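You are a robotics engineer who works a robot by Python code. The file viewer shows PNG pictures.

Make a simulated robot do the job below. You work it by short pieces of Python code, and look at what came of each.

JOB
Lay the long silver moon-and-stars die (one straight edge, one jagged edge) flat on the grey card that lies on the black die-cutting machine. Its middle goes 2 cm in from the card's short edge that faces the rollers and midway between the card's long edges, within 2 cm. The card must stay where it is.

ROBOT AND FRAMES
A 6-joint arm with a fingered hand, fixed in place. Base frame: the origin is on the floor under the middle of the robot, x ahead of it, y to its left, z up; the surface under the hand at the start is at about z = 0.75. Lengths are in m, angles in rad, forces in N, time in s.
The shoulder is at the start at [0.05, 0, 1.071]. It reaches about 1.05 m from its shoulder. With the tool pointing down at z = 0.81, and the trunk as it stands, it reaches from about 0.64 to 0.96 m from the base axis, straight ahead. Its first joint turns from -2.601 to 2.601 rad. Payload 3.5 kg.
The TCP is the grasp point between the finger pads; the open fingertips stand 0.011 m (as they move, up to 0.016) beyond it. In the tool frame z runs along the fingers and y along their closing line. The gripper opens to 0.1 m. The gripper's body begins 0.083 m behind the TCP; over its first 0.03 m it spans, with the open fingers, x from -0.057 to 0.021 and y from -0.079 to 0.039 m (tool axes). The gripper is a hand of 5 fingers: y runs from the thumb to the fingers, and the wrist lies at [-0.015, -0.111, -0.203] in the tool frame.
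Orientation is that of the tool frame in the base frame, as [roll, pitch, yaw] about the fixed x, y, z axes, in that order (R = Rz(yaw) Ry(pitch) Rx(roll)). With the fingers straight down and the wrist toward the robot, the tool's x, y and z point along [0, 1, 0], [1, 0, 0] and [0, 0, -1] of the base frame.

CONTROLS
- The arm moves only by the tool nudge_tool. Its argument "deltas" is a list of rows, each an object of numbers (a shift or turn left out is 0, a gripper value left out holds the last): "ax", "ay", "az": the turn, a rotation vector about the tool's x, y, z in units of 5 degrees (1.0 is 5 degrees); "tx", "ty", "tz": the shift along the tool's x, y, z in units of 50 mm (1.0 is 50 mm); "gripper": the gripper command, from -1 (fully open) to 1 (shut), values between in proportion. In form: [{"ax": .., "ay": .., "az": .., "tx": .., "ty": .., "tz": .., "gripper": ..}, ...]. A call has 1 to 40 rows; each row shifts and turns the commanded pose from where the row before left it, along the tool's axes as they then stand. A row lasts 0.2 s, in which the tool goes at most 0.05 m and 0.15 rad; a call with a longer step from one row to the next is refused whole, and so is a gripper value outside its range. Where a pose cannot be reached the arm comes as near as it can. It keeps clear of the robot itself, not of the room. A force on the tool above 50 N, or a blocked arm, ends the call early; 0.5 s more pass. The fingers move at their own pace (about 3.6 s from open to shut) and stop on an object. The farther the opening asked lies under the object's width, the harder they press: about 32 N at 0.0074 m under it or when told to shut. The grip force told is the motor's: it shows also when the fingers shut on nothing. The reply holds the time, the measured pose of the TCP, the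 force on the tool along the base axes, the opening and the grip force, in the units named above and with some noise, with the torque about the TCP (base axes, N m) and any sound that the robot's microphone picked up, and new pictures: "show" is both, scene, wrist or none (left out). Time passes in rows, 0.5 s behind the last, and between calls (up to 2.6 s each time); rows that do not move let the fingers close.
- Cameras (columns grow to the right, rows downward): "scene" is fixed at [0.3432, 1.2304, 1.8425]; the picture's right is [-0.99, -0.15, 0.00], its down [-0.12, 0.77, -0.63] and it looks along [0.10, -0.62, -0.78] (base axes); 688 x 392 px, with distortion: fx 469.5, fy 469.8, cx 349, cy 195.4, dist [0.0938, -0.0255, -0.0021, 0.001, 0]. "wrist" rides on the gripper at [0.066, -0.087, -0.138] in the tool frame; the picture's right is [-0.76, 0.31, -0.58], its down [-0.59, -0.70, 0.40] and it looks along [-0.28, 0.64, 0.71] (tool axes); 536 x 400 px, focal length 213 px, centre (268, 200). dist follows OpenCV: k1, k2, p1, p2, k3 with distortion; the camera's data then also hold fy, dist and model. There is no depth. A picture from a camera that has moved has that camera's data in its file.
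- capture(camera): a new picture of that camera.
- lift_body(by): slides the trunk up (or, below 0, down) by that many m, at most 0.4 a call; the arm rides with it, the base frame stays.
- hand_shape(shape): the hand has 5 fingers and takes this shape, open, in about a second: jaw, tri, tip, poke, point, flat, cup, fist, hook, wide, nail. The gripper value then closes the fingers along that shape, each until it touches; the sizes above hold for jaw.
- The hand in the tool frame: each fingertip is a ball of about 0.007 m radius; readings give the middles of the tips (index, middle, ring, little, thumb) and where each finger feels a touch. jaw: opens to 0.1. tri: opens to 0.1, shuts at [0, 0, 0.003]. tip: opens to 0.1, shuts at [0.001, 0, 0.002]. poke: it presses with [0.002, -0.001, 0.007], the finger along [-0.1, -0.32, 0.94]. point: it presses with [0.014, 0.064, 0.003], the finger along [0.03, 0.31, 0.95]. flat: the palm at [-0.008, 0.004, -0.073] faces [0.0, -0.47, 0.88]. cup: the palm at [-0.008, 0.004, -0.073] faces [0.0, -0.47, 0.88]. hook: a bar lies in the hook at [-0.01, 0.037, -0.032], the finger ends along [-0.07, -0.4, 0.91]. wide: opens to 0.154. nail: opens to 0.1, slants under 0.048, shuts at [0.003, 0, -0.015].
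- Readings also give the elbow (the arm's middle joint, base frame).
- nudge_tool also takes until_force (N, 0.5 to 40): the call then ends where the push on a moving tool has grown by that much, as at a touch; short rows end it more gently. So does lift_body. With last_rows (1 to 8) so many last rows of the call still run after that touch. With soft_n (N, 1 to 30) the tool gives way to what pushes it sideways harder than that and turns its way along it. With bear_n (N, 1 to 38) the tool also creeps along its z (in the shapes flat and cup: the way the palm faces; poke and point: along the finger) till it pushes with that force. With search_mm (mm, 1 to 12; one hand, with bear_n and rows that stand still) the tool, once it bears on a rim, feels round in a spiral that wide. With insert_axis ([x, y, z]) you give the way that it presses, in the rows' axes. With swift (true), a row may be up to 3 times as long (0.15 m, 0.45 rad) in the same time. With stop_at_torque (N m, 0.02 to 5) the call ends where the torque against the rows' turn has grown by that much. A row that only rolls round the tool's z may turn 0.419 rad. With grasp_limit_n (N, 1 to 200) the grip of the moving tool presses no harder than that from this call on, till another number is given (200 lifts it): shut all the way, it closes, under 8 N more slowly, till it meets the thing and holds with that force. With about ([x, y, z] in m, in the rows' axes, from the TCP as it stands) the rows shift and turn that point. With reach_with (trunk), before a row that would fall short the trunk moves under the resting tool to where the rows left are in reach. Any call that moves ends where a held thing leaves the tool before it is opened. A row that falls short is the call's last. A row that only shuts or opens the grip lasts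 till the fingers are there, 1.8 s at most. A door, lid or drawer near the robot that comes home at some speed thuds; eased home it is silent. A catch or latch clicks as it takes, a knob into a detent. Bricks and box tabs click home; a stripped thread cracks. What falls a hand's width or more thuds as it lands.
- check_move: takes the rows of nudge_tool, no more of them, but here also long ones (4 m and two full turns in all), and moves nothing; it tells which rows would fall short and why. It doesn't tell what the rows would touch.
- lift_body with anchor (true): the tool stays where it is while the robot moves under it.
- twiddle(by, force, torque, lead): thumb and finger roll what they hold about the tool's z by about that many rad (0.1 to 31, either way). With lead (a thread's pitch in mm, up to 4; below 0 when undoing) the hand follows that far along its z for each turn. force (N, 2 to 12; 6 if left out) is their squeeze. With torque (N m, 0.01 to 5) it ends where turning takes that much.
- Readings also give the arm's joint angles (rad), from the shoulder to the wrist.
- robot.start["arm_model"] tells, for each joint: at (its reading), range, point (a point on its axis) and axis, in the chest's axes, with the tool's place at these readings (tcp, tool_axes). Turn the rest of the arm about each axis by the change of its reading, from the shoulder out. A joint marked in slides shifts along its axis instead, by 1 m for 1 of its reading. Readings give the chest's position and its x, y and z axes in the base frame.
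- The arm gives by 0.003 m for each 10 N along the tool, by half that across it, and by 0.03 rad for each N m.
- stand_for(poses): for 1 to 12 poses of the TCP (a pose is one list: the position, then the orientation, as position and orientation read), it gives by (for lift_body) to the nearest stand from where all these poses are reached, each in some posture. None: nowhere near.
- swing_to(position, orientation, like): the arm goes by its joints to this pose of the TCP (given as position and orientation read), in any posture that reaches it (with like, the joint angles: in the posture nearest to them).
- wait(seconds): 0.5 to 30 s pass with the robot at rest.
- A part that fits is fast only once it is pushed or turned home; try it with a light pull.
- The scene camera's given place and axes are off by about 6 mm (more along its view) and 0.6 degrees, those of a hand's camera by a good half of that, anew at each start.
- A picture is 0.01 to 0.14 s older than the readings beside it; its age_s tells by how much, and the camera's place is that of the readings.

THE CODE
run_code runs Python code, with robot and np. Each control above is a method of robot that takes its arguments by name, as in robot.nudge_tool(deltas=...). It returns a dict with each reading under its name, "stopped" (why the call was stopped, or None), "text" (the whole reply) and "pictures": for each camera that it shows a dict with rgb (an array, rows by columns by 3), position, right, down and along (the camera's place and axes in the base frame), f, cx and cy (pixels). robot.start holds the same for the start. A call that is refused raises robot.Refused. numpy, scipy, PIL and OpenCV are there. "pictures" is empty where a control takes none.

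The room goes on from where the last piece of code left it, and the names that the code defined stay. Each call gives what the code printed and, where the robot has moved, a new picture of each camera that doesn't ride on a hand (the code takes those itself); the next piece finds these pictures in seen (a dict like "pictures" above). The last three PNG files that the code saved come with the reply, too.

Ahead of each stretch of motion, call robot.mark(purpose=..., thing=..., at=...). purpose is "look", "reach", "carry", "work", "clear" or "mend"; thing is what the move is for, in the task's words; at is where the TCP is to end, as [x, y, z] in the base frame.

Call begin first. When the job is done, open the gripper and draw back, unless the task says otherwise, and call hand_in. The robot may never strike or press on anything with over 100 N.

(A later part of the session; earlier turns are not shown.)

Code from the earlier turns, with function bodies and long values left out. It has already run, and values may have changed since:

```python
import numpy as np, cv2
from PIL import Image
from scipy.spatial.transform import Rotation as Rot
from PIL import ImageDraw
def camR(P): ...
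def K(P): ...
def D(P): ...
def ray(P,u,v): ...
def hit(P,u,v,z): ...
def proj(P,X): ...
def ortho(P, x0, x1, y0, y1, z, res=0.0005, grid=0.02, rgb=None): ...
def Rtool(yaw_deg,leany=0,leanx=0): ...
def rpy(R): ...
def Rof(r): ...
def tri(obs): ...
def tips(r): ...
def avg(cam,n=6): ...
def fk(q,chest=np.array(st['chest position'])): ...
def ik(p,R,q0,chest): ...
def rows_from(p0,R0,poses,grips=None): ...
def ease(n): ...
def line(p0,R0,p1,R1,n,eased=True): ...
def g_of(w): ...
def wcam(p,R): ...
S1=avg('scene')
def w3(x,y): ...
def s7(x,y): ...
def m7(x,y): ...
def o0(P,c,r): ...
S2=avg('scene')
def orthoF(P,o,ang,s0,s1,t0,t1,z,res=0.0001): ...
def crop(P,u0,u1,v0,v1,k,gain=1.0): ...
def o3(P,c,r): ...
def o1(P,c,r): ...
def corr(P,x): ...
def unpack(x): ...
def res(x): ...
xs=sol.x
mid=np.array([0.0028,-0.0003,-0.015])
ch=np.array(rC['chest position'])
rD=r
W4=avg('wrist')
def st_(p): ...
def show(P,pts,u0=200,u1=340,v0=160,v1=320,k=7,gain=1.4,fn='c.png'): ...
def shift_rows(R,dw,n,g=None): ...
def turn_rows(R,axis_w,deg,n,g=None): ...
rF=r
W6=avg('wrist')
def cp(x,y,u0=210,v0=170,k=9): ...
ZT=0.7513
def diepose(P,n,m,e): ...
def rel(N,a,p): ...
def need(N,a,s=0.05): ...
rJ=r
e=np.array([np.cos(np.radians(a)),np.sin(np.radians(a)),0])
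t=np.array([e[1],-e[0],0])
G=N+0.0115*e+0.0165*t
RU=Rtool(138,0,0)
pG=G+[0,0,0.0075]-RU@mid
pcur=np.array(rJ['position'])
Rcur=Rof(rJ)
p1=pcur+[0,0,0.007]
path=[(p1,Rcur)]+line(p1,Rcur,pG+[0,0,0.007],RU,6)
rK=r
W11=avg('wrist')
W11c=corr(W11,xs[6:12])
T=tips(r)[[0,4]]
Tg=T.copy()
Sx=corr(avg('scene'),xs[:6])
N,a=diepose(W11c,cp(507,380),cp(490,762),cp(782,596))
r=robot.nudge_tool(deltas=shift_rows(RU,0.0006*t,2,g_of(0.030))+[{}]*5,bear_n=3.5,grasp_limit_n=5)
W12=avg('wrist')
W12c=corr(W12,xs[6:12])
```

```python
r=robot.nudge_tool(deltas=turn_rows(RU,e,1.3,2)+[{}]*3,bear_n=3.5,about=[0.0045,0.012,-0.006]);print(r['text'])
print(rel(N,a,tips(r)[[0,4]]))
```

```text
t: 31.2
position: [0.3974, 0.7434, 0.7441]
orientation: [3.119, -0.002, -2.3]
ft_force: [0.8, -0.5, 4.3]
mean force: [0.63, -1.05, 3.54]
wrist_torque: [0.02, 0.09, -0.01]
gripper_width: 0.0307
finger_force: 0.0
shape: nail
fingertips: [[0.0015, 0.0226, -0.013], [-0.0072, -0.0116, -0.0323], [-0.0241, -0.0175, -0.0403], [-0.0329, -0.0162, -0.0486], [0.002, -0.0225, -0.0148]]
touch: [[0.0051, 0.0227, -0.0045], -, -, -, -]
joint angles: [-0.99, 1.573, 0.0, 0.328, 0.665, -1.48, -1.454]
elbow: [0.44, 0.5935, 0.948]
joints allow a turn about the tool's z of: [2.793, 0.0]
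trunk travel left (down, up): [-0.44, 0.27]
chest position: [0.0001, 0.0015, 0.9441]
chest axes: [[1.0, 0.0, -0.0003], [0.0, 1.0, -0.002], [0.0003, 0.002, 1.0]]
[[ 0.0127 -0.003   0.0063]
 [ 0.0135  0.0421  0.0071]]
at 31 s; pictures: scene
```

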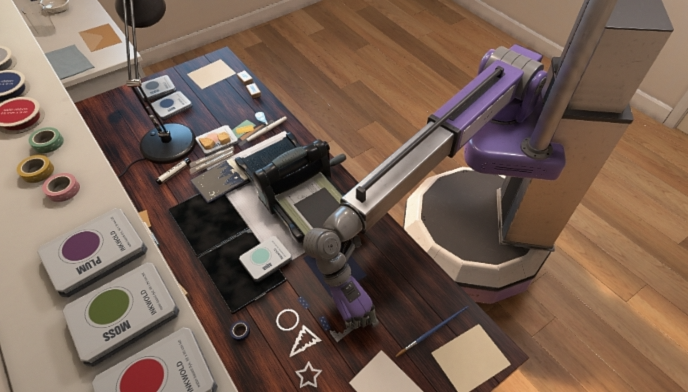

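```python
r=robot.nudge_tool(deltas=turn_rows(RU,e,1.2,2)+[{}]*2,bear_n=3.5,about=[0.0045,0.012,-0.006]);print(r['text'])
print(rel(N,a,tips(r)[[0,4]]))
```

```text
t: 32.4
position: [0.3972, 0.7436, 0.7437]
orientation: [3.105, -0.003, -2.3]
ft_force: [0.0, 0.1, 2.7]
mean force: [0.02, 0.12, 2.53]
wrist_torque: [0.02, 0.03, 0.01]
gripper_width: 0.0303
finger_force: 0.1
shape: nail
fingertips: [[0.0016, 0.0236, -0.0131], [-0.0072, -0.0116, -0.0323], [-0.0241, -0.0175, -0.0403], [-0.0329, -0.0162, -0.0486], [0.002, -0.0225, -0.0148]]
touch: [[0.0053, 0.0231, -0.0053], -, -, -, -]
joint angles: [-0.986, 1.571, 0.0, 0.328, 0.679, -1.482, -1.457]
elbow: [0.4403, 0.5905, 0.9454]
joints allow a turn about the tool's z of: [2.793, 0.0]
trunk travel left (down, up): [-0.44, 0.27]
chest position: [-0.0, 0.0016, 0.9441]
chest axes: [[1.0, 0.0001, -0.0003], [-0.0001, 1.0, -0.0021], [0.0003, 0.0021, 1.0]]
[[ 0.0126 -0.0041  0.0064]
 [ 0.0135  0.042   0.0064]]
at 32 s; pictures: scene
```

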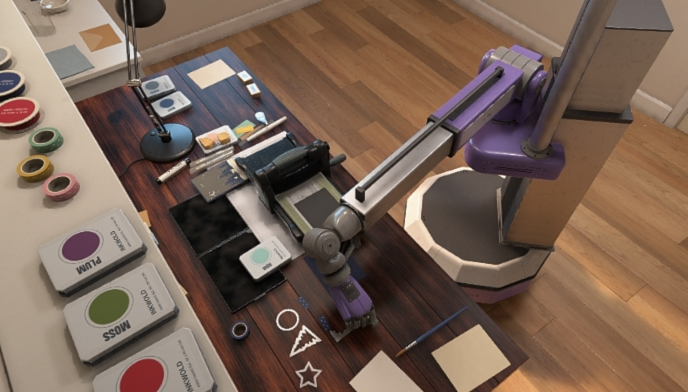

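```python
r=robot.nudge_tool(deltas=turn_rows(RU,e,0.4,2)+[{}]+[{'gripper':1.0}]*5,bear_n=4,about=[0.0045,0.012,-0.006],grasp_limit_n=5);print(r['text'])
print(rel(N,a,tips(r)[[0,4]]));rL=r
W13=avg('wrist');W13c=corr(W13,xs[6:12])
show(W13c,[N],230,320,185,290,10,1.6)
Sx=corr(avg('scene'),xs[:6])
Image.fromarray(np.hstack([np.array(ortho(P,0.33,0.49,0.68,0.84,ZT,0.00025,0.02)) for P in (Sx,W13c)])).save('o2.png')
```

```text
t: 37.4
position: [0.3978, 0.7421, 0.7413]
orientation: [3.097, 0.003, -2.302]
ft_force: [-0.9, 0.6, 2.0]
mean force: [0.05, -0.01, 3.2]
wrist_torque: [-0.01, 0.04, -0.01]
gripper_width: 0.0071
finger_force: 4.6
shape: nail
fingertips: [[0.0039, 0.0114, -0.0168], [-0.0076, -0.0166, -0.0458], [-0.0228, -0.0191, -0.0516], [-0.032, -0.0168, -0.0613], [0.0033, -0.0066, -0.0178]]
touch: [[0.005, 0.0093, -0.0084], -, -, -, [0.002, -0.0067, -0.0096]]
joint angles: [-0.984, 1.567, 0.0, 0.326, 0.686, -1.475, -1.464]
elbow: [0.436, 0.5903, 0.9438]
joints allow a turn about the tool's z of: [2.793, 0.0]
trunk travel left (down, up): [-0.44, 0.27]
chest position: [-0.0, 0.0017, 0.9441]
chest axes: [[1.0, 0.0, -0.0002], [0.0, 1.0, -0.0022], [0.0002, 0.0022, 1.0]]
[[0.0099 0.0099 0.0073]
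 [0.011  0.0279 0.0075]]
at 37 s; pictures: scene, c.png, o2.png
```

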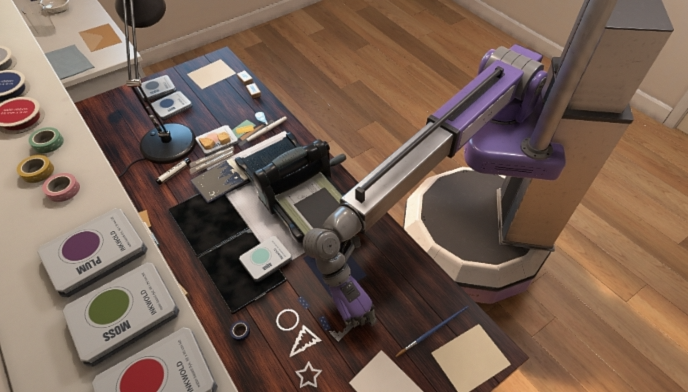

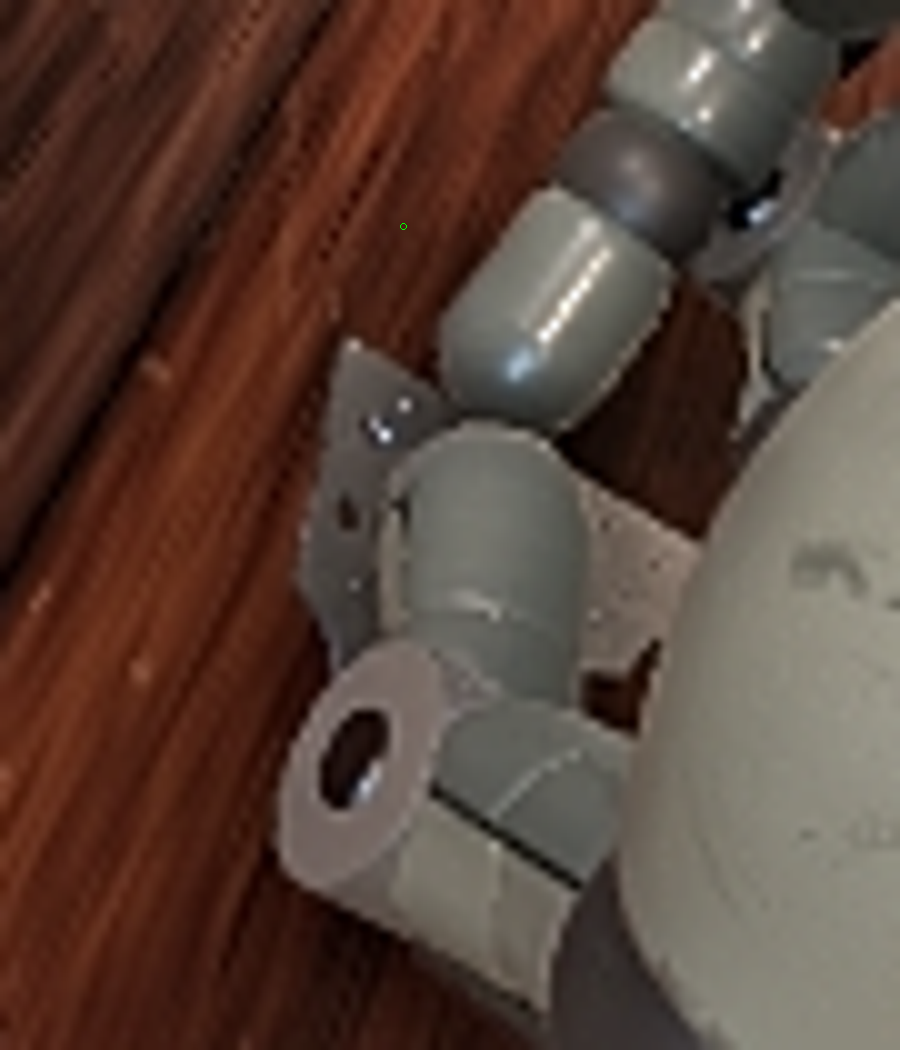

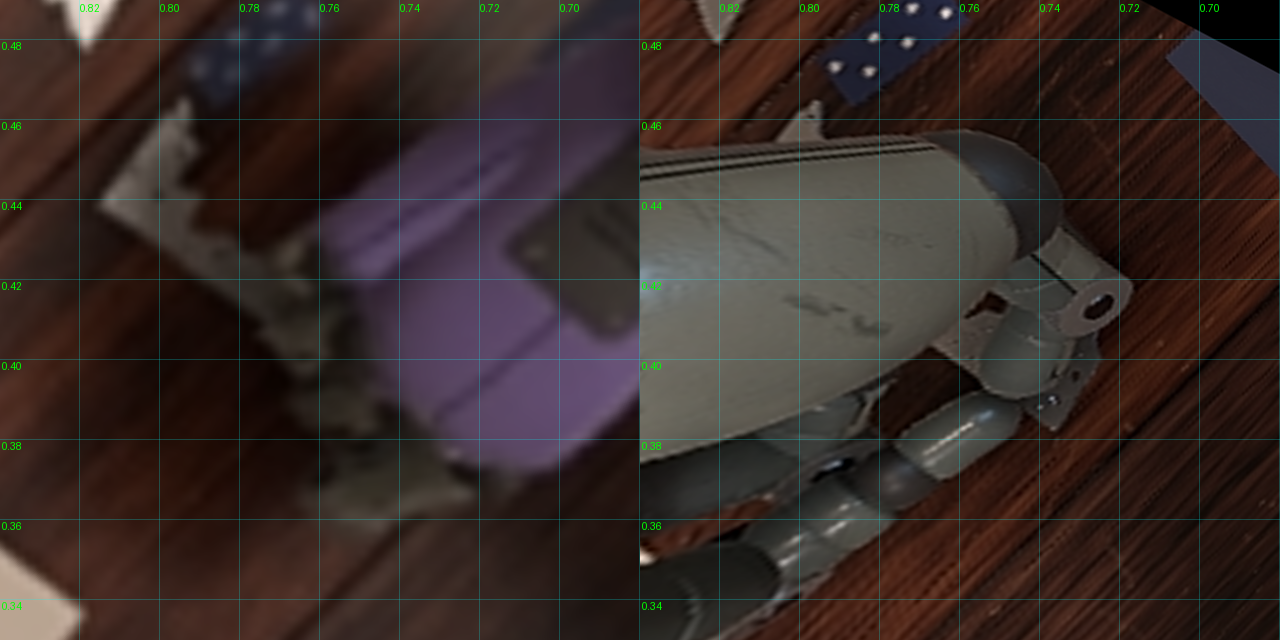

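```python
pcur=np.array(rL['position']);Rcur=Rof(rL)
dirn=np.array([np.cos(np.radians(230)),np.sin(np.radians(230)),0])
robot.mark(purpose='carry',thing='long silver moon-and-stars die',at=(pcur+0.05*dirn).tolist())
R1=Rot.from_rotvec([0,0,np.radians(-6)]).as_matrix()@Rcur
r=robot.nudge_tool(deltas=rows_from(pcur,Rcur,line(pcur,Rcur,pcur+0.05*dirn,R1,10)),bear_n=2.5);print(r['text'])
rM=r
W14=avg('wrist');W14c=corr(W14,xs[6:12])
show(W14c,[],230,320,185,290,10,1.6)
Sx=corr(avg('scene'),xs[:6])
Image.fromarray(np.hstack([np.array(ortho(P,0.32,0.48,0.66,0.82,ZT,0.00025,0.02)) for P in (Sx,W14c)])).save('o2.png')
```

```text
t: 38.8
position: [0.3878, 0.733, 0.7402]
orientation: [3.098, -0.004, -2.325]
ft_force: [1.2, 0.9, 0.6]
wrist_torque: [0.02, 0.01, 0.0]
gripper_width: 0.0035
finger_force: 5.0
shape: nail
fingertips: [[0.0037, 0.0092, -0.0173], [-0.0079, -0.0147, -0.0471], [-0.0232, -0.0184, -0.0526], [-0.032, -0.0168, -0.0613], [0.0024, -0.0047, -0.0171]]
touch: [[0.0062, 0.0042, -0.0122], -, -, -, -]
joint angles: [-0.986, 1.566, 0.0, 0.311, 0.684, -1.459, -1.442]
elbow: [0.429, 0.5753, 0.94]
joints allow a turn about the tool's z of: [2.967, -0.175]
trunk travel left (down, up): [-0.44, 0.27]
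chest position: [0.0001, 0.0017, 0.9441]
chest axes: [[1.0, 0.0, -0.0004], [0.0, 1.0, -0.0023], [0.0004, 0.0023, 1.0]]
stopped in row 5: the held thing left the tool; the commanded pose is now the measured one
at 39 s; pictures: scene, c.png, o2.png
```

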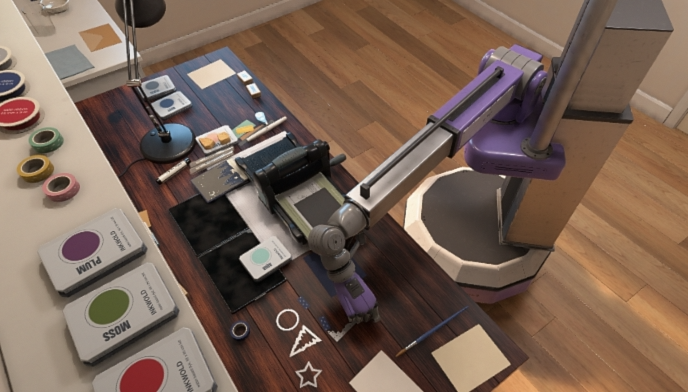

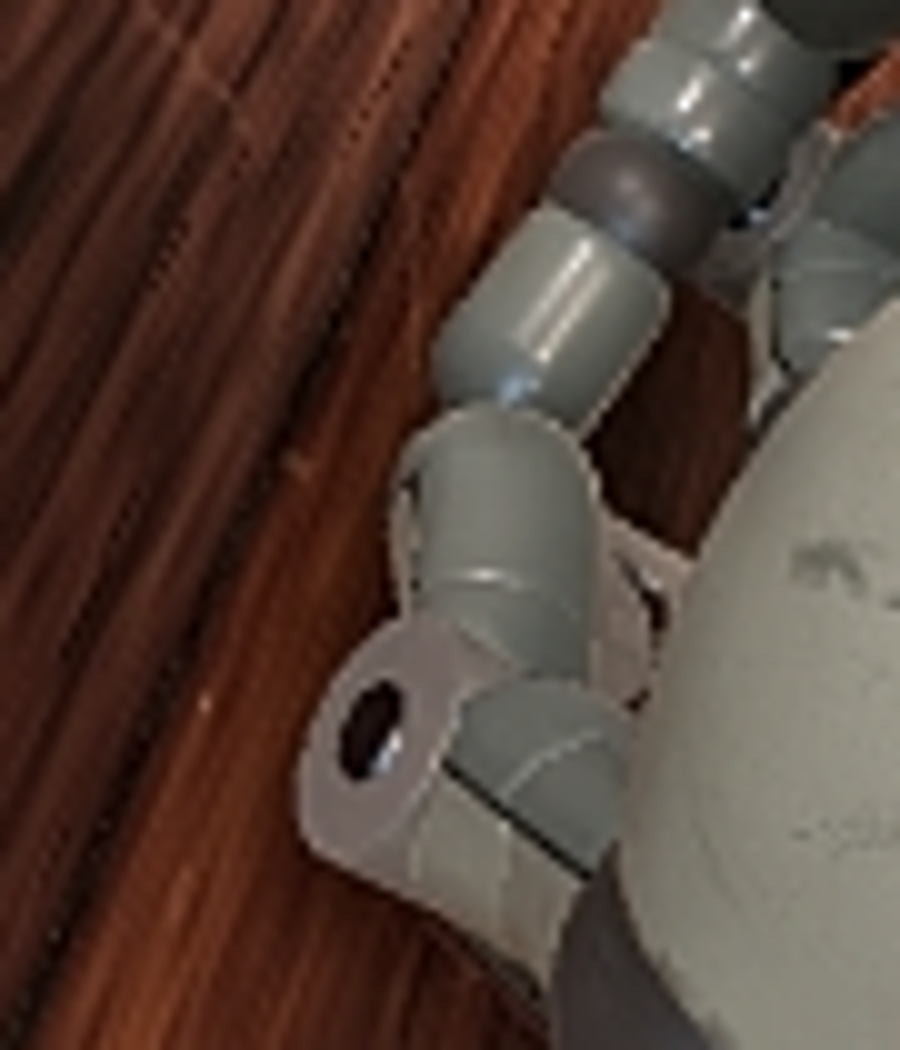

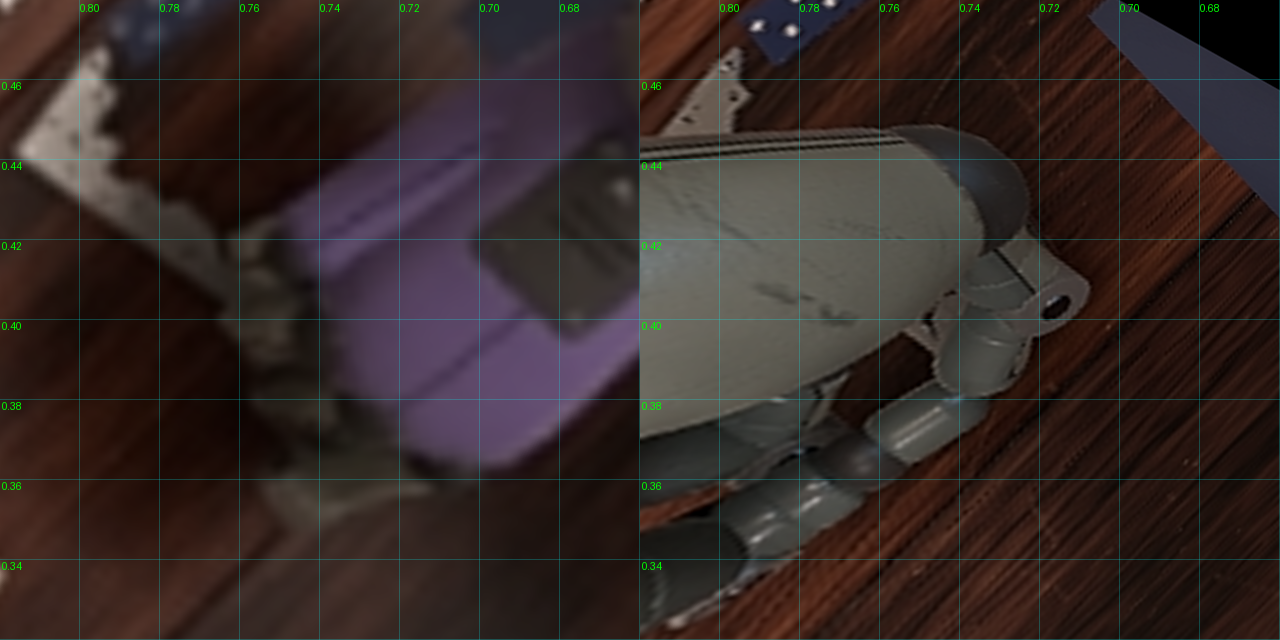

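```python
Pt=corr(wcam(np.zeros(3),np.eye(3)),xs[6:12])
def onx(u,v,x):
    d=ray(Pt,u,v);o=Pt['position'];return o+d*(x-o[0])/d[0]
ims=[]
for P,rr in ((W11,rK),(W12,None),(W4,rD),(W6,rF),(W13,rL)):
    I=Image.fromarray(crop(P,238,298,225,320,6,1.9));d=ImageDraw.Draw(I,'RGBA')
    for z in (-0.035,-0.025,-0.015,-0.005):
        uv=proj(Pt,[[0.0025,-0.06,z],[0.0025,0.0,z]]);d.line([((u-238+.5)*6,(v-225+.5)*6) for u,v in uv],fill=(0,255,0,120))
    for y in np.arange(-0.06,0.001,0.01):
        uv=proj(Pt,[[0.0025,y,-.035],[0.0025,y,-.005]]);d.line([((u-238+.5)*6,(v-225+.5)*6) for u,v in uv],fill=(0,255,255,90))
    ims.append(np.array(I))
Image.fromarray(np.hstack(ims)).save('a.png')
Image.fromarray(np.hstack([crop(S1,280,340,100,180,10,1.8),crop(S2,320,380,255,335,10,1.8)])).save('b.png')
Image.fromarray(W14['rgb']).resize((536*3,1200),Image.BICUBIC).save('w.png')
```

```text
at 39 s; pictures: a.png, b.png, w.png
```

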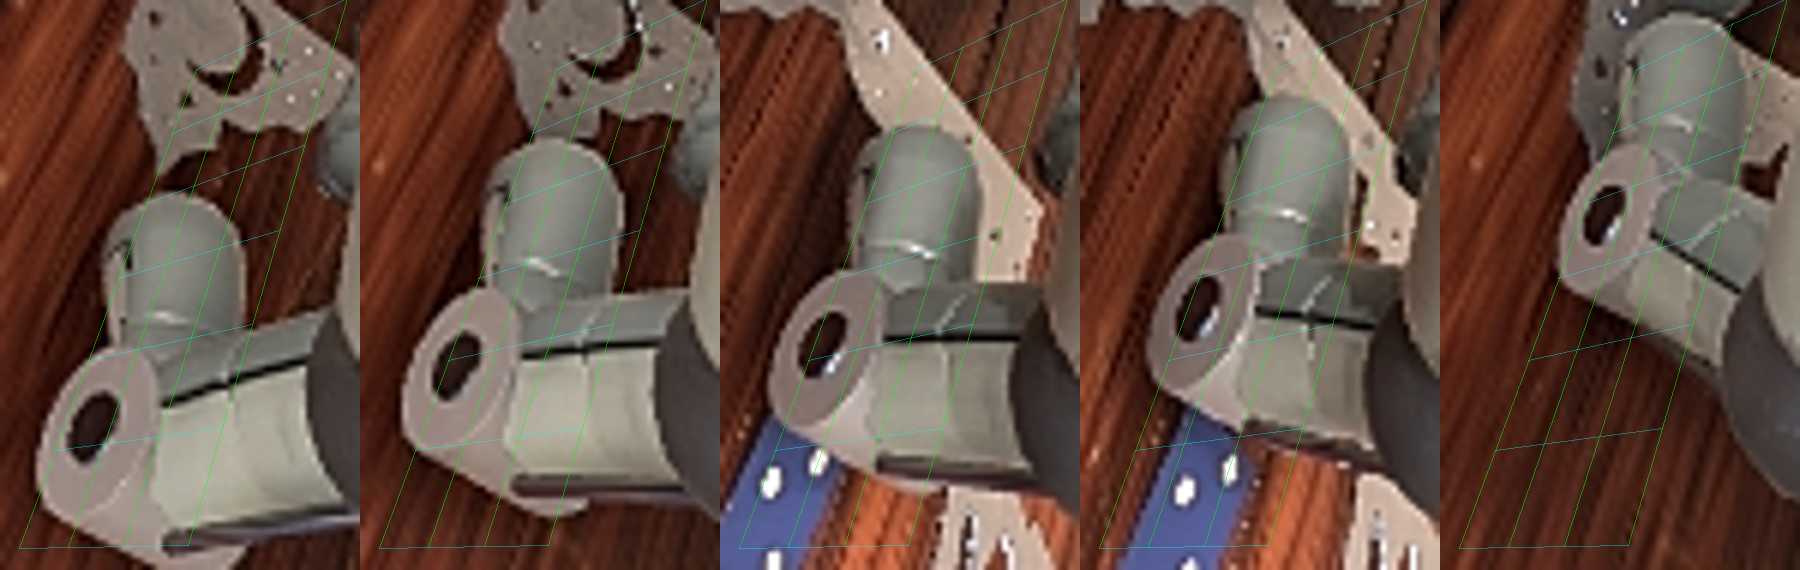

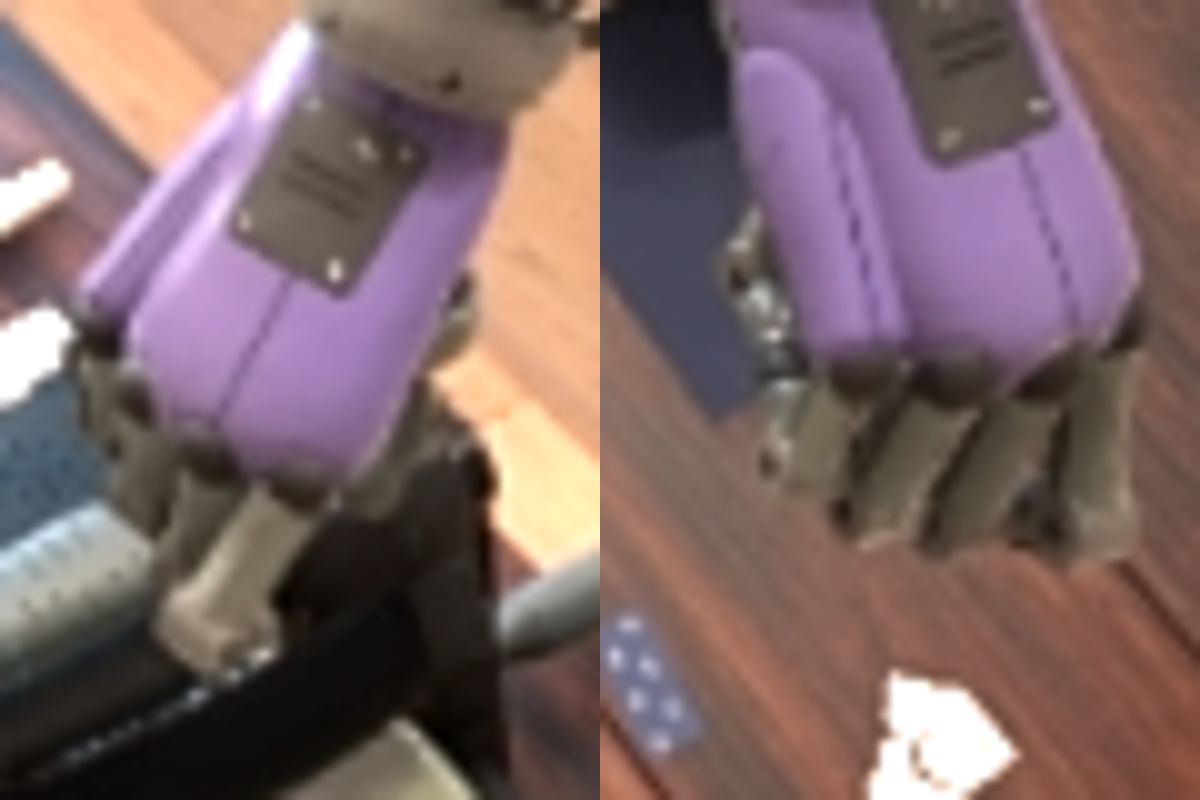

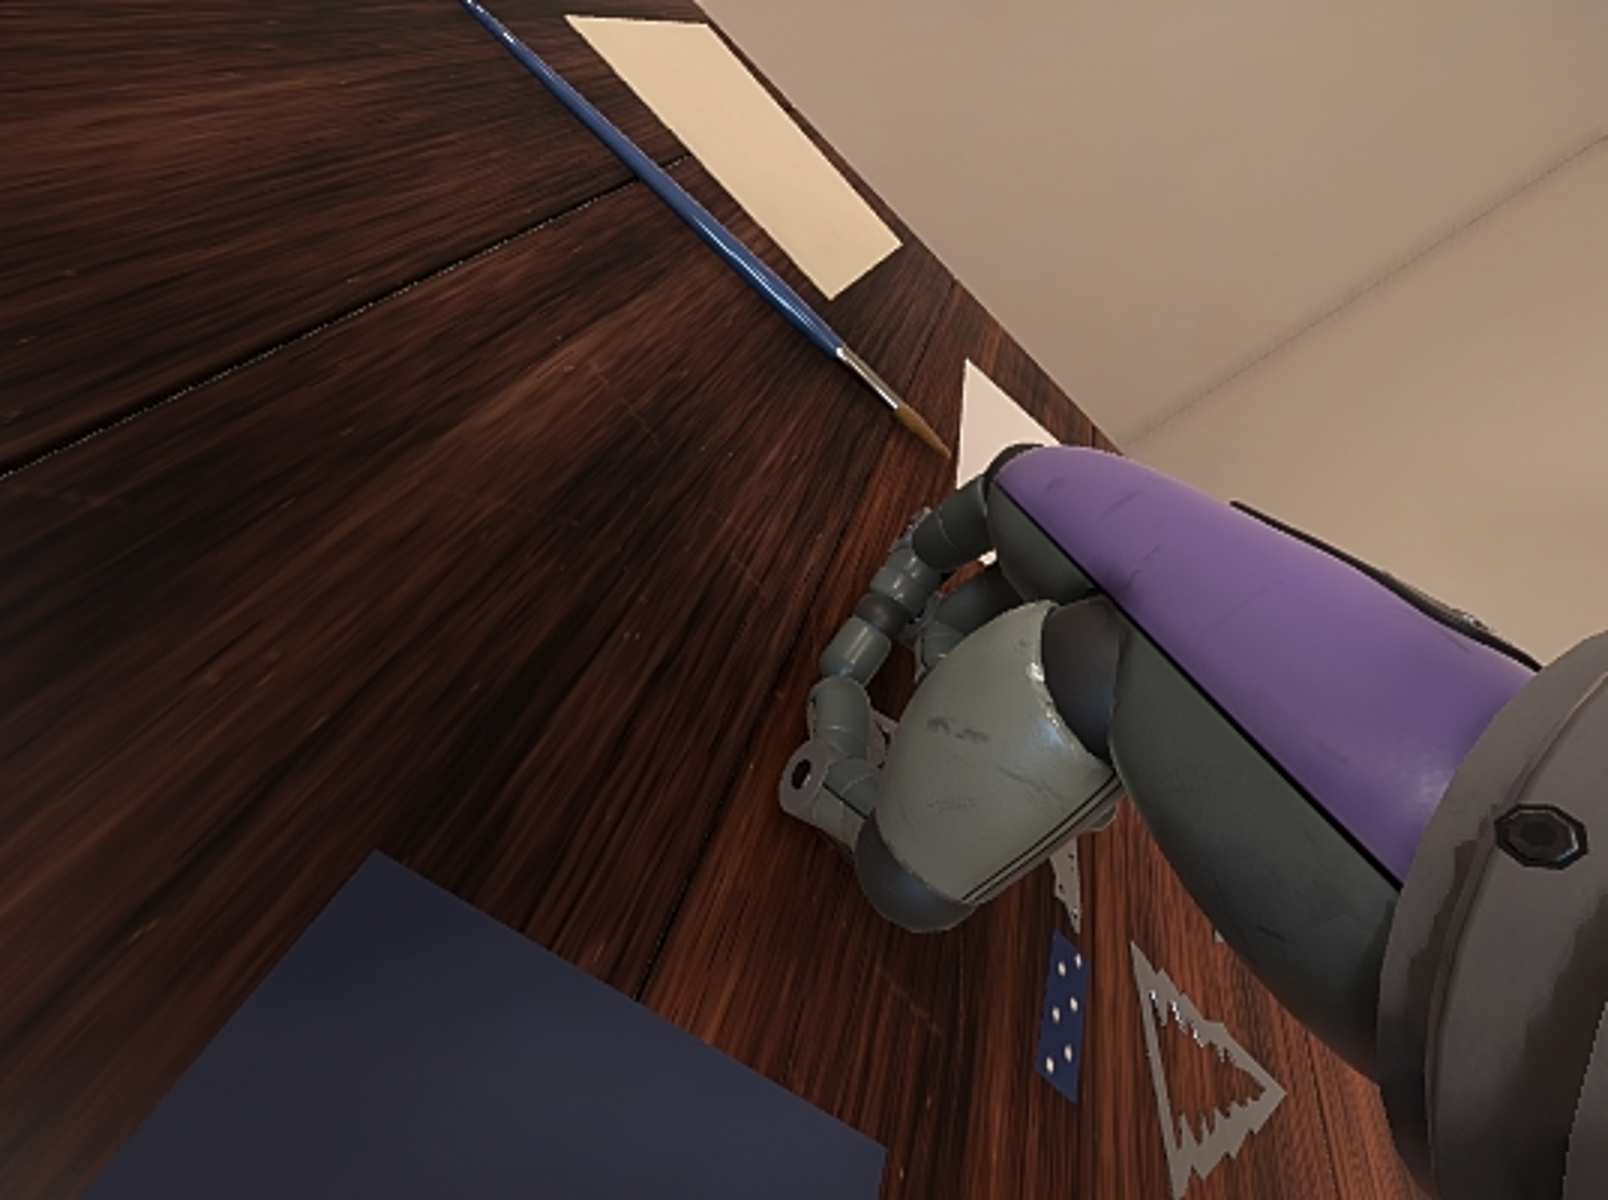

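```python
def frame(a): 
    e=np.array([np.cos(np.radians(a)),np.sin(np.radians(a)),0]);return e,np.array([e[1],-e[0],0])
N=np.array([0.385,0.737,ZT]);a=54;e,t=frame(a)
RP=Rtool(125,0,0);pp=np.array([0.014,0.064,0.003])
P0=N+0.011*e+0.009*t
pT=P0+[0,0,0.022]-RP@pp
print(pT,ik(pT,RP,np.array(rM['joint angles']),ch).round(3))
pcur=np.array(rM['position']);Rcur=Rof(rM)
robot.mark(purpose='mend',thing='long silver moon-and-stars die',at=(P0-RP@pp).tolist())
p1=pcur+[0,0,0.008]
r=robot.nudge_tool(deltas=rows_from(pcur,Rcur,[(p1,Rcur)]+line(p1,Rcur,pT,RP,5)));print(r['text'])
r=robot.hand_shape(shape='point');print(r['text']);rN=r
W15=avg('wrist');W15c=corr(W15,xs[6:12])
show(W15c,[P0,tips(r)[0]],210,350,150,290,7,1.5)
Sx=corr(avg('scene'),xs[:6])
Image.fromarray(np.hstack([np.array(ortho(P,0.33,0.49,0.68,0.84,ZT,0.00025,0.02)) for P in (Sx,W15c)])).save('o2.png')
```

```text
[0.44692381 0.69621346 0.7763    ] [-0.913  1.614 -0.     0.295  0.619 -1.427 -1.301]
t: 40.6
position: [0.4497, 0.6949, 0.7772]
orientation: [3.141, 0.005, -2.537]
ft_force: [0.7, 0.1, -0.4]
wrist_torque: [-0.01, 0.04, -0.01]
gripper_width: 0.0
finger_force: 2.8
shape: nail
fingertips: [[0.0052, 0.0062, -0.0176], [-0.0075, -0.0142, -0.0405], [-0.0226, -0.0193, -0.0483], [-0.0321, -0.0167, -0.0558], [0.003, -0.0059, -0.0157]]
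joint angles: [-0.911, 1.62, 0.0, 0.293, 0.62, -1.422, -1.299]
elbow: [0.4611, 0.5299, 0.9759]
joints allow a turn about the tool's z of: [2.793, -0.175]
trunk travel left (down, up): [-0.44, 0.27]
chest position: [0.0002, 0.0017, 0.9441]
chest axes: [[1.0, 0.0, -0.0005], [0.0, 1.0, -0.0022], [0.0005, 0.0022, 1.0]]
t: 42.2
position: [0.4495, 0.695, 0.7772]
orientation: [3.141, 0.005, -2.537]
ft_force: [0.8, -0.6, 0.1]
wrist_torque: [0.0, 0.01, -0.01]
gripper_width: 0.0
finger_force: 0.1
shape: point
fingertips: [[0.0141, 0.0633, -0.0048], [-0.0092, -0.0178, -0.0411], [-0.0231, -0.0207, -0.0452], [-0.037, -0.0174, -0.0459], [0.0195, 0.0333, -0.0255]]
joint angles: [-0.911, 1.62, 0.0, 0.293, 0.62, -1.421, -1.299]
elbow: [0.4611, 0.5299, 0.9759]
trunk travel left (down, up): [-0.44, 0.27]
chest position: [0.0002, 0.0017, 0.9441]
chest axes: [[1.0, 0.0, -0.0005], [0.0, 1.0, -0.0022], [0.0005, 0.0022, 1.0]]
at 42 s; pictures: scene, c.png, o2.png
```

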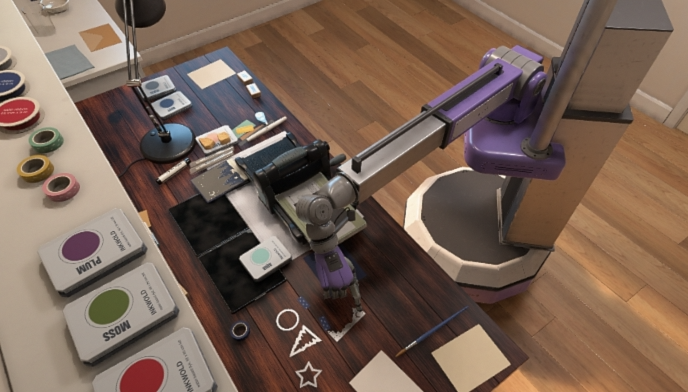

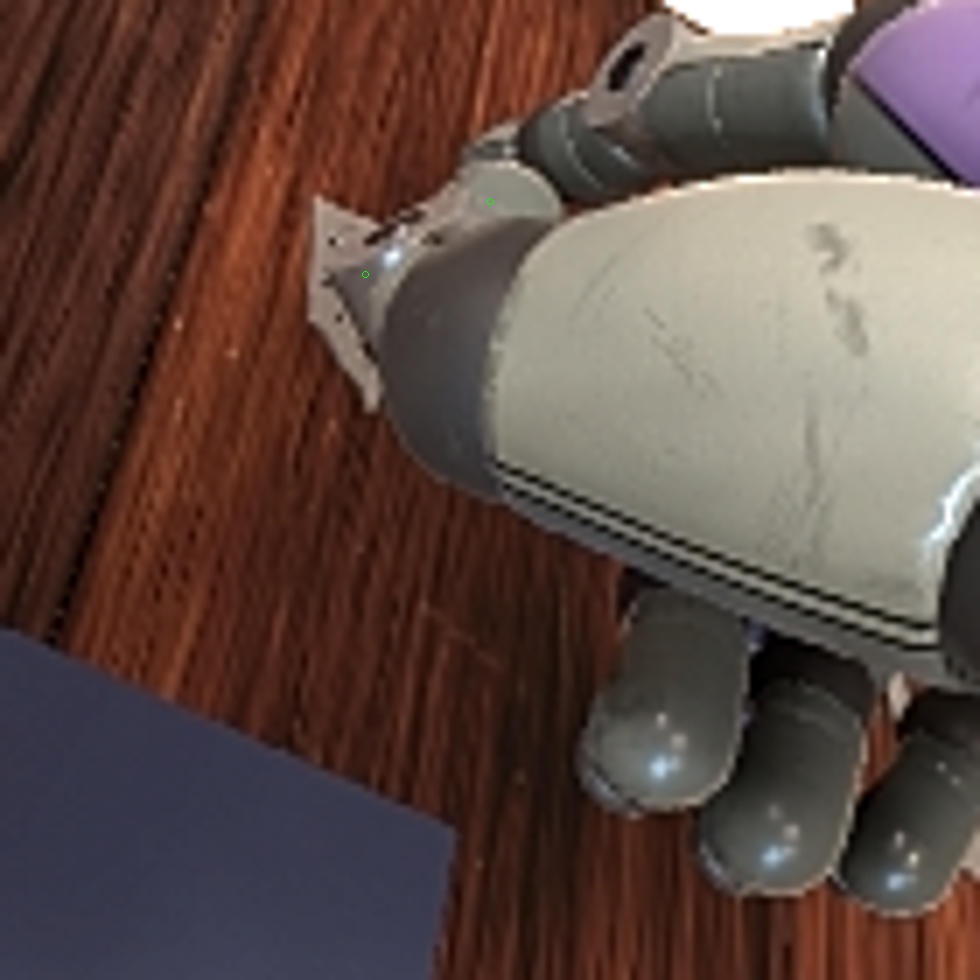

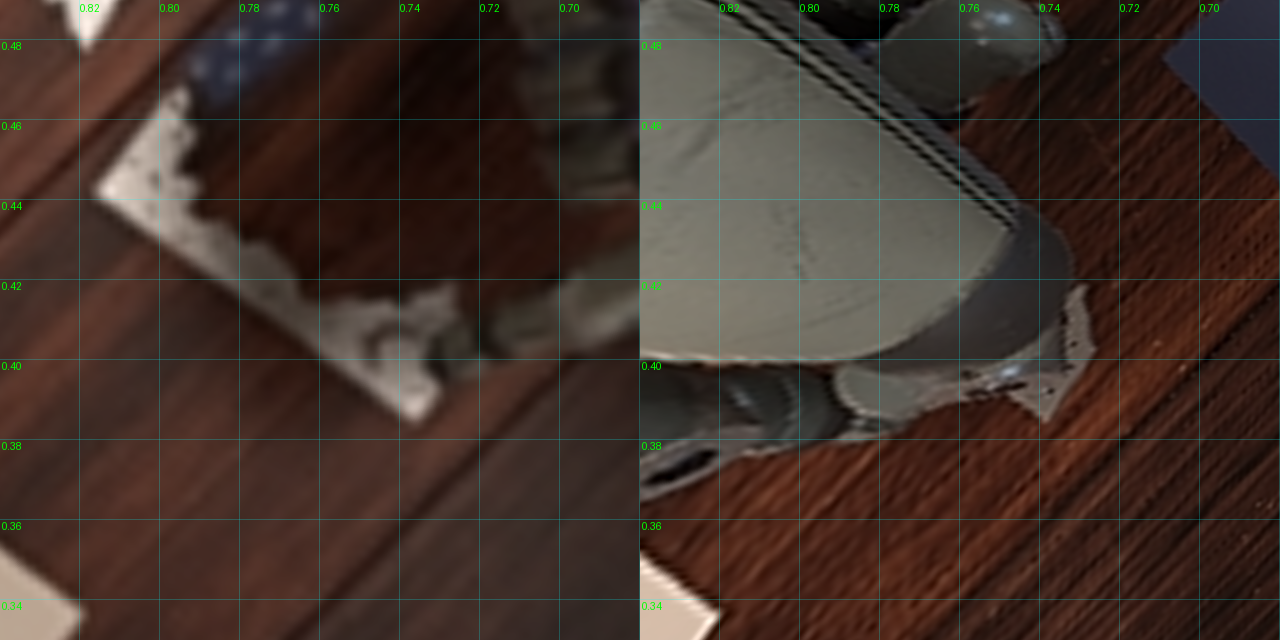

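```python
P0=np.array([0.384,0.7375,ZT])+0.011*e+0.009*t
d=P0-tips(rN)[0];print(d)
r=robot.nudge_tool(deltas=shift_rows(RP,[d[0]/3,d[1]/3,-0.006],3)+shift_rows(RP,[0,0,-0.0015],8),until_force=2.5);print(r['text'])
print(tips(r)[0]-P0)
assert r['stopped'] and np.linalg.norm((tips(r)[0]-P0)[:2])<0.005
pcur=np.array(r['position']);Rcur=Rof(r)
dirn=frame(218)[0]
robot.mark(purpose='work',thing='long silver moon-and-stars die',at=(pcur+0.095*dirn).tolist())
r=robot.nudge_tool(deltas=[{}]+rows_from(pcur,Rcur,line(pcur,Rcur,pcur+0.095*dirn,Rcur,16)),bear_n=3.5);print(r['text']);rO=r
W16=avg('wrist');W16c=corr(W16,xs[6:12])
Sx=corr(avg('scene'),xs[:6])
Image.fromarray(np.hstack([np.array(ortho(P,0.27,0.49,0.62,0.84,ZT,0.0003,0.02)) for P in (Sx,W16c)])).save('o2.png')
```

```text
[-0.0041531   0.00206089 -0.03066695]
t: 44.9
position: [0.4434, 0.6983, 0.7517]
orientation: [3.137, 0.003, -2.536]
ft_force: [0.2, -0.1, 1.3]
wrist_torque: [0.04, 0.01, 0.05]
gripper_width: 0.0932
finger_force: 0.0
shape: point
fingertips: [[0.0141, 0.0633, -0.0048], [-0.0089, -0.0193, -0.0447], [-0.0225, -0.0221, -0.0511], [-0.0345, -0.0188, -0.0541], [0.0179, 0.0296, -0.0234]]
touch: [[0.0139, 0.0632, 0.002], -, -, -, -]
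joint angles: [-0.916, 1.587, 0.0, 0.291, 0.625, -1.393, -1.314]
elbow: [0.457, 0.5351, 0.955]
joints allow a turn about the tool's z of: [2.793, -0.349]
trunk travel left (down, up): [-0.44, 0.27]
chest position: [0.0002, 0.0016, 0.9441]
chest axes: [[1.0, 0.0, -0.0004], [0.0, 1.0, -0.0021], [0.0004, 0.0021, 1.0]]
stopped in row 10: the force on the tool changed by as much as was asked; the commanded pose now lies on the row's line, as far along as the tool got
[-0.00197238  0.00118017  0.00544834]
t: 48.9
position: [0.3699, 0.6399, 0.7526]
orientation: [3.133, 0.005, -2.54]
ft_force: [0.9, -0.1, 2.4]
wrist_torque: [0.14, 0.15, -0.04]
gripper_width: 0.0003
finger_force: 0.1
shape: point
fingertips: [[0.0141, 0.0633, -0.0048], [-0.0089, -0.0193, -0.0447], [-0.0225, -0.0221, -0.0511], [-0.0345, -0.0188, -0.0541], [0.0179, 0.0296, -0.0234]]
touch: [[0.0146, 0.0625, 0.0022], -, -, -, -]
joint angles: [-0.951, 1.587, 0.0, 0.201, 0.621, -1.368, -1.285]
elbow: [0.3908, 0.472, 0.9538]
joints allow a turn about the tool's z of: [3.142, -1.047]
trunk travel left (down, up): [-0.44, 0.27]
chest position: [-0.0, 0.0014, 0.9441]
chest axes: [[1.0, 0.0, -0.0003], [0.0, 1.0, -0.0019], [0.0003, 0.0019, 1.0]]
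at 49 s; pictures: scene, o2.png
```

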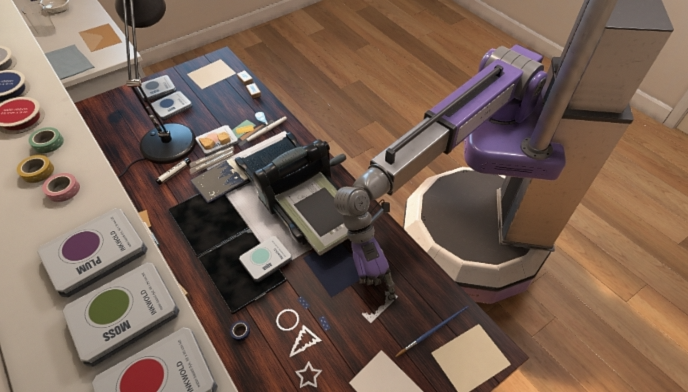

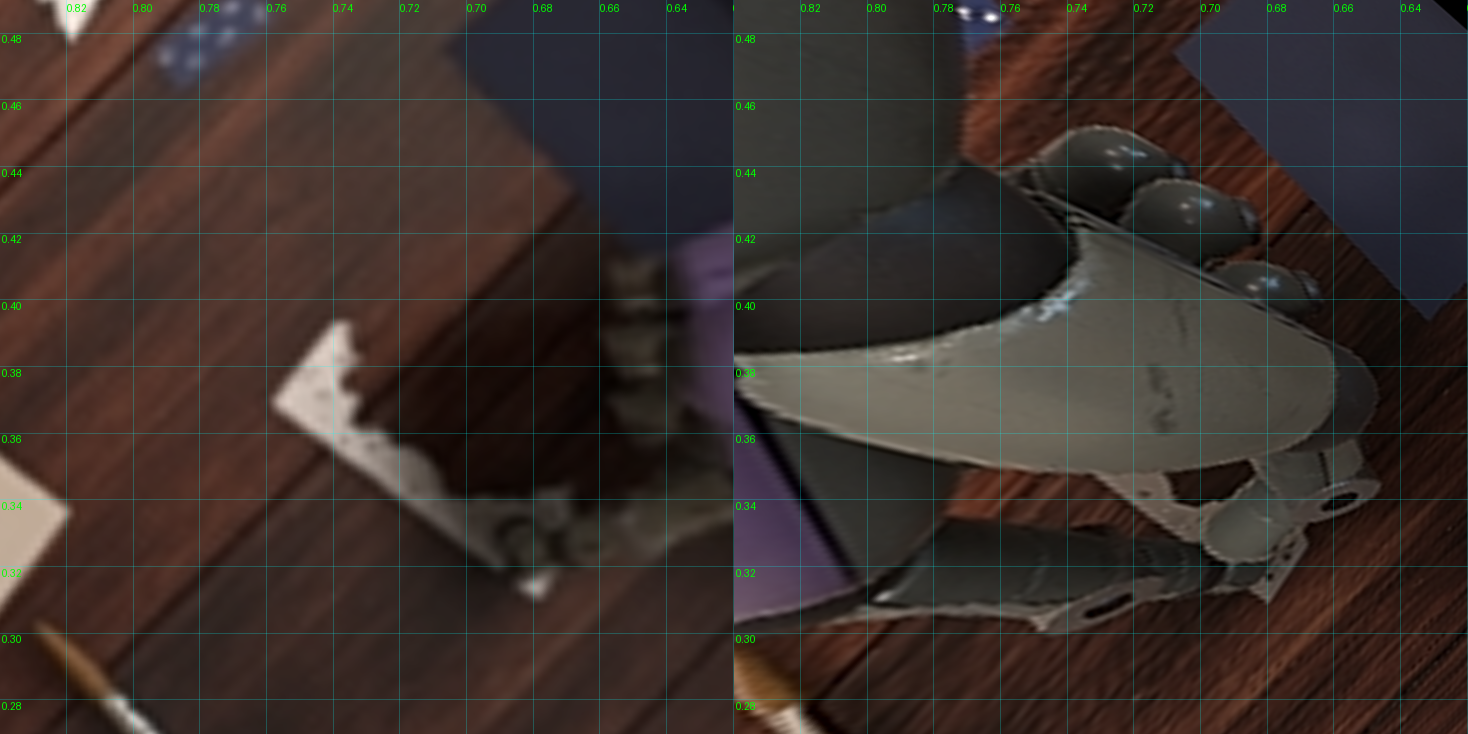

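```python
N=np.array([0.3095,0.6795,ZT]);a=53;e,t=frame(a)
G=N+0.051*e+0.008*t
RU=Rtool(143,0,-3.0)
pG=G+[0,0,0.0075]-RU@mid
print(pG,ik(pG,RU,np.array(rO['joint angles']),ch).round(3),(RU@np.array([0,-.02,0]))[2])
pcur=np.array(rO['position']);Rcur=Rof(rO)
robot.mark(purpose='reach',thing='long silver moon-and-stars die',at=pG.tolist())
p1=pcur+[0,0,0.008];p2=pG+[0,0,0.034]
r=robot.nudge_tool(deltas=rows_from(pcur,Rcur,[(p1,Rcur)]+line(p1,Rcur,p2,RU,5)))
r=robot.hand_shape(shape='nail');print(r['text']);rP=r
W17=avg('wrist');W17c=corr(W17,xs[6:12])
Sx=corr(avg('scene'),xs[:6])
Image.fromarray(np.hstack([np.array(ortho(P,0.28,0.42,0.64,0.78,ZT,0.0002,0.02)) for P in (Sx,W17c)])).save('o2.png')
show(W17c,[N,G],190,330,190,350,7,1.7)
```

```text
[0.34740051 0.71830482 0.74383626] [-1.018  1.565 -0.     0.291  0.696 -1.507 -1.502] -0.0010467191248588767
t: 51.6
position: [0.346, 0.7185, 0.7746]
orientation: [3.098, -0.003, -2.21]
ft_force: [0.1, -0.5, 0.7]
wrist_torque: [0.0, -0.01, -0.01]
gripper_width: 0.0996
finger_force: 0.1
shape: nail
fingertips: [[0.0005, 0.0566, -0.0009], [-0.0075, -0.0132, -0.0336], [-0.0239, -0.0178, -0.0431], [-0.033, -0.0172, -0.0507], [0.0034, -0.049, 0.0049]]
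joint angles: [-1.023, 1.609, 0.0, 0.291, 0.688, -1.543, -1.473]
elbow: [0.3993, 0.573, 0.9726]
trunk travel left (down, up): [-0.44, 0.27]
chest position: [0.0001, 0.0018, 0.9441]
chest axes: [[1.0, 0.0, -0.0003], [0.0, 1.0, -0.0023], [0.0003, 0.0023, 1.0]]
at 52 s; pictures: scene, o2.png, c.png
```

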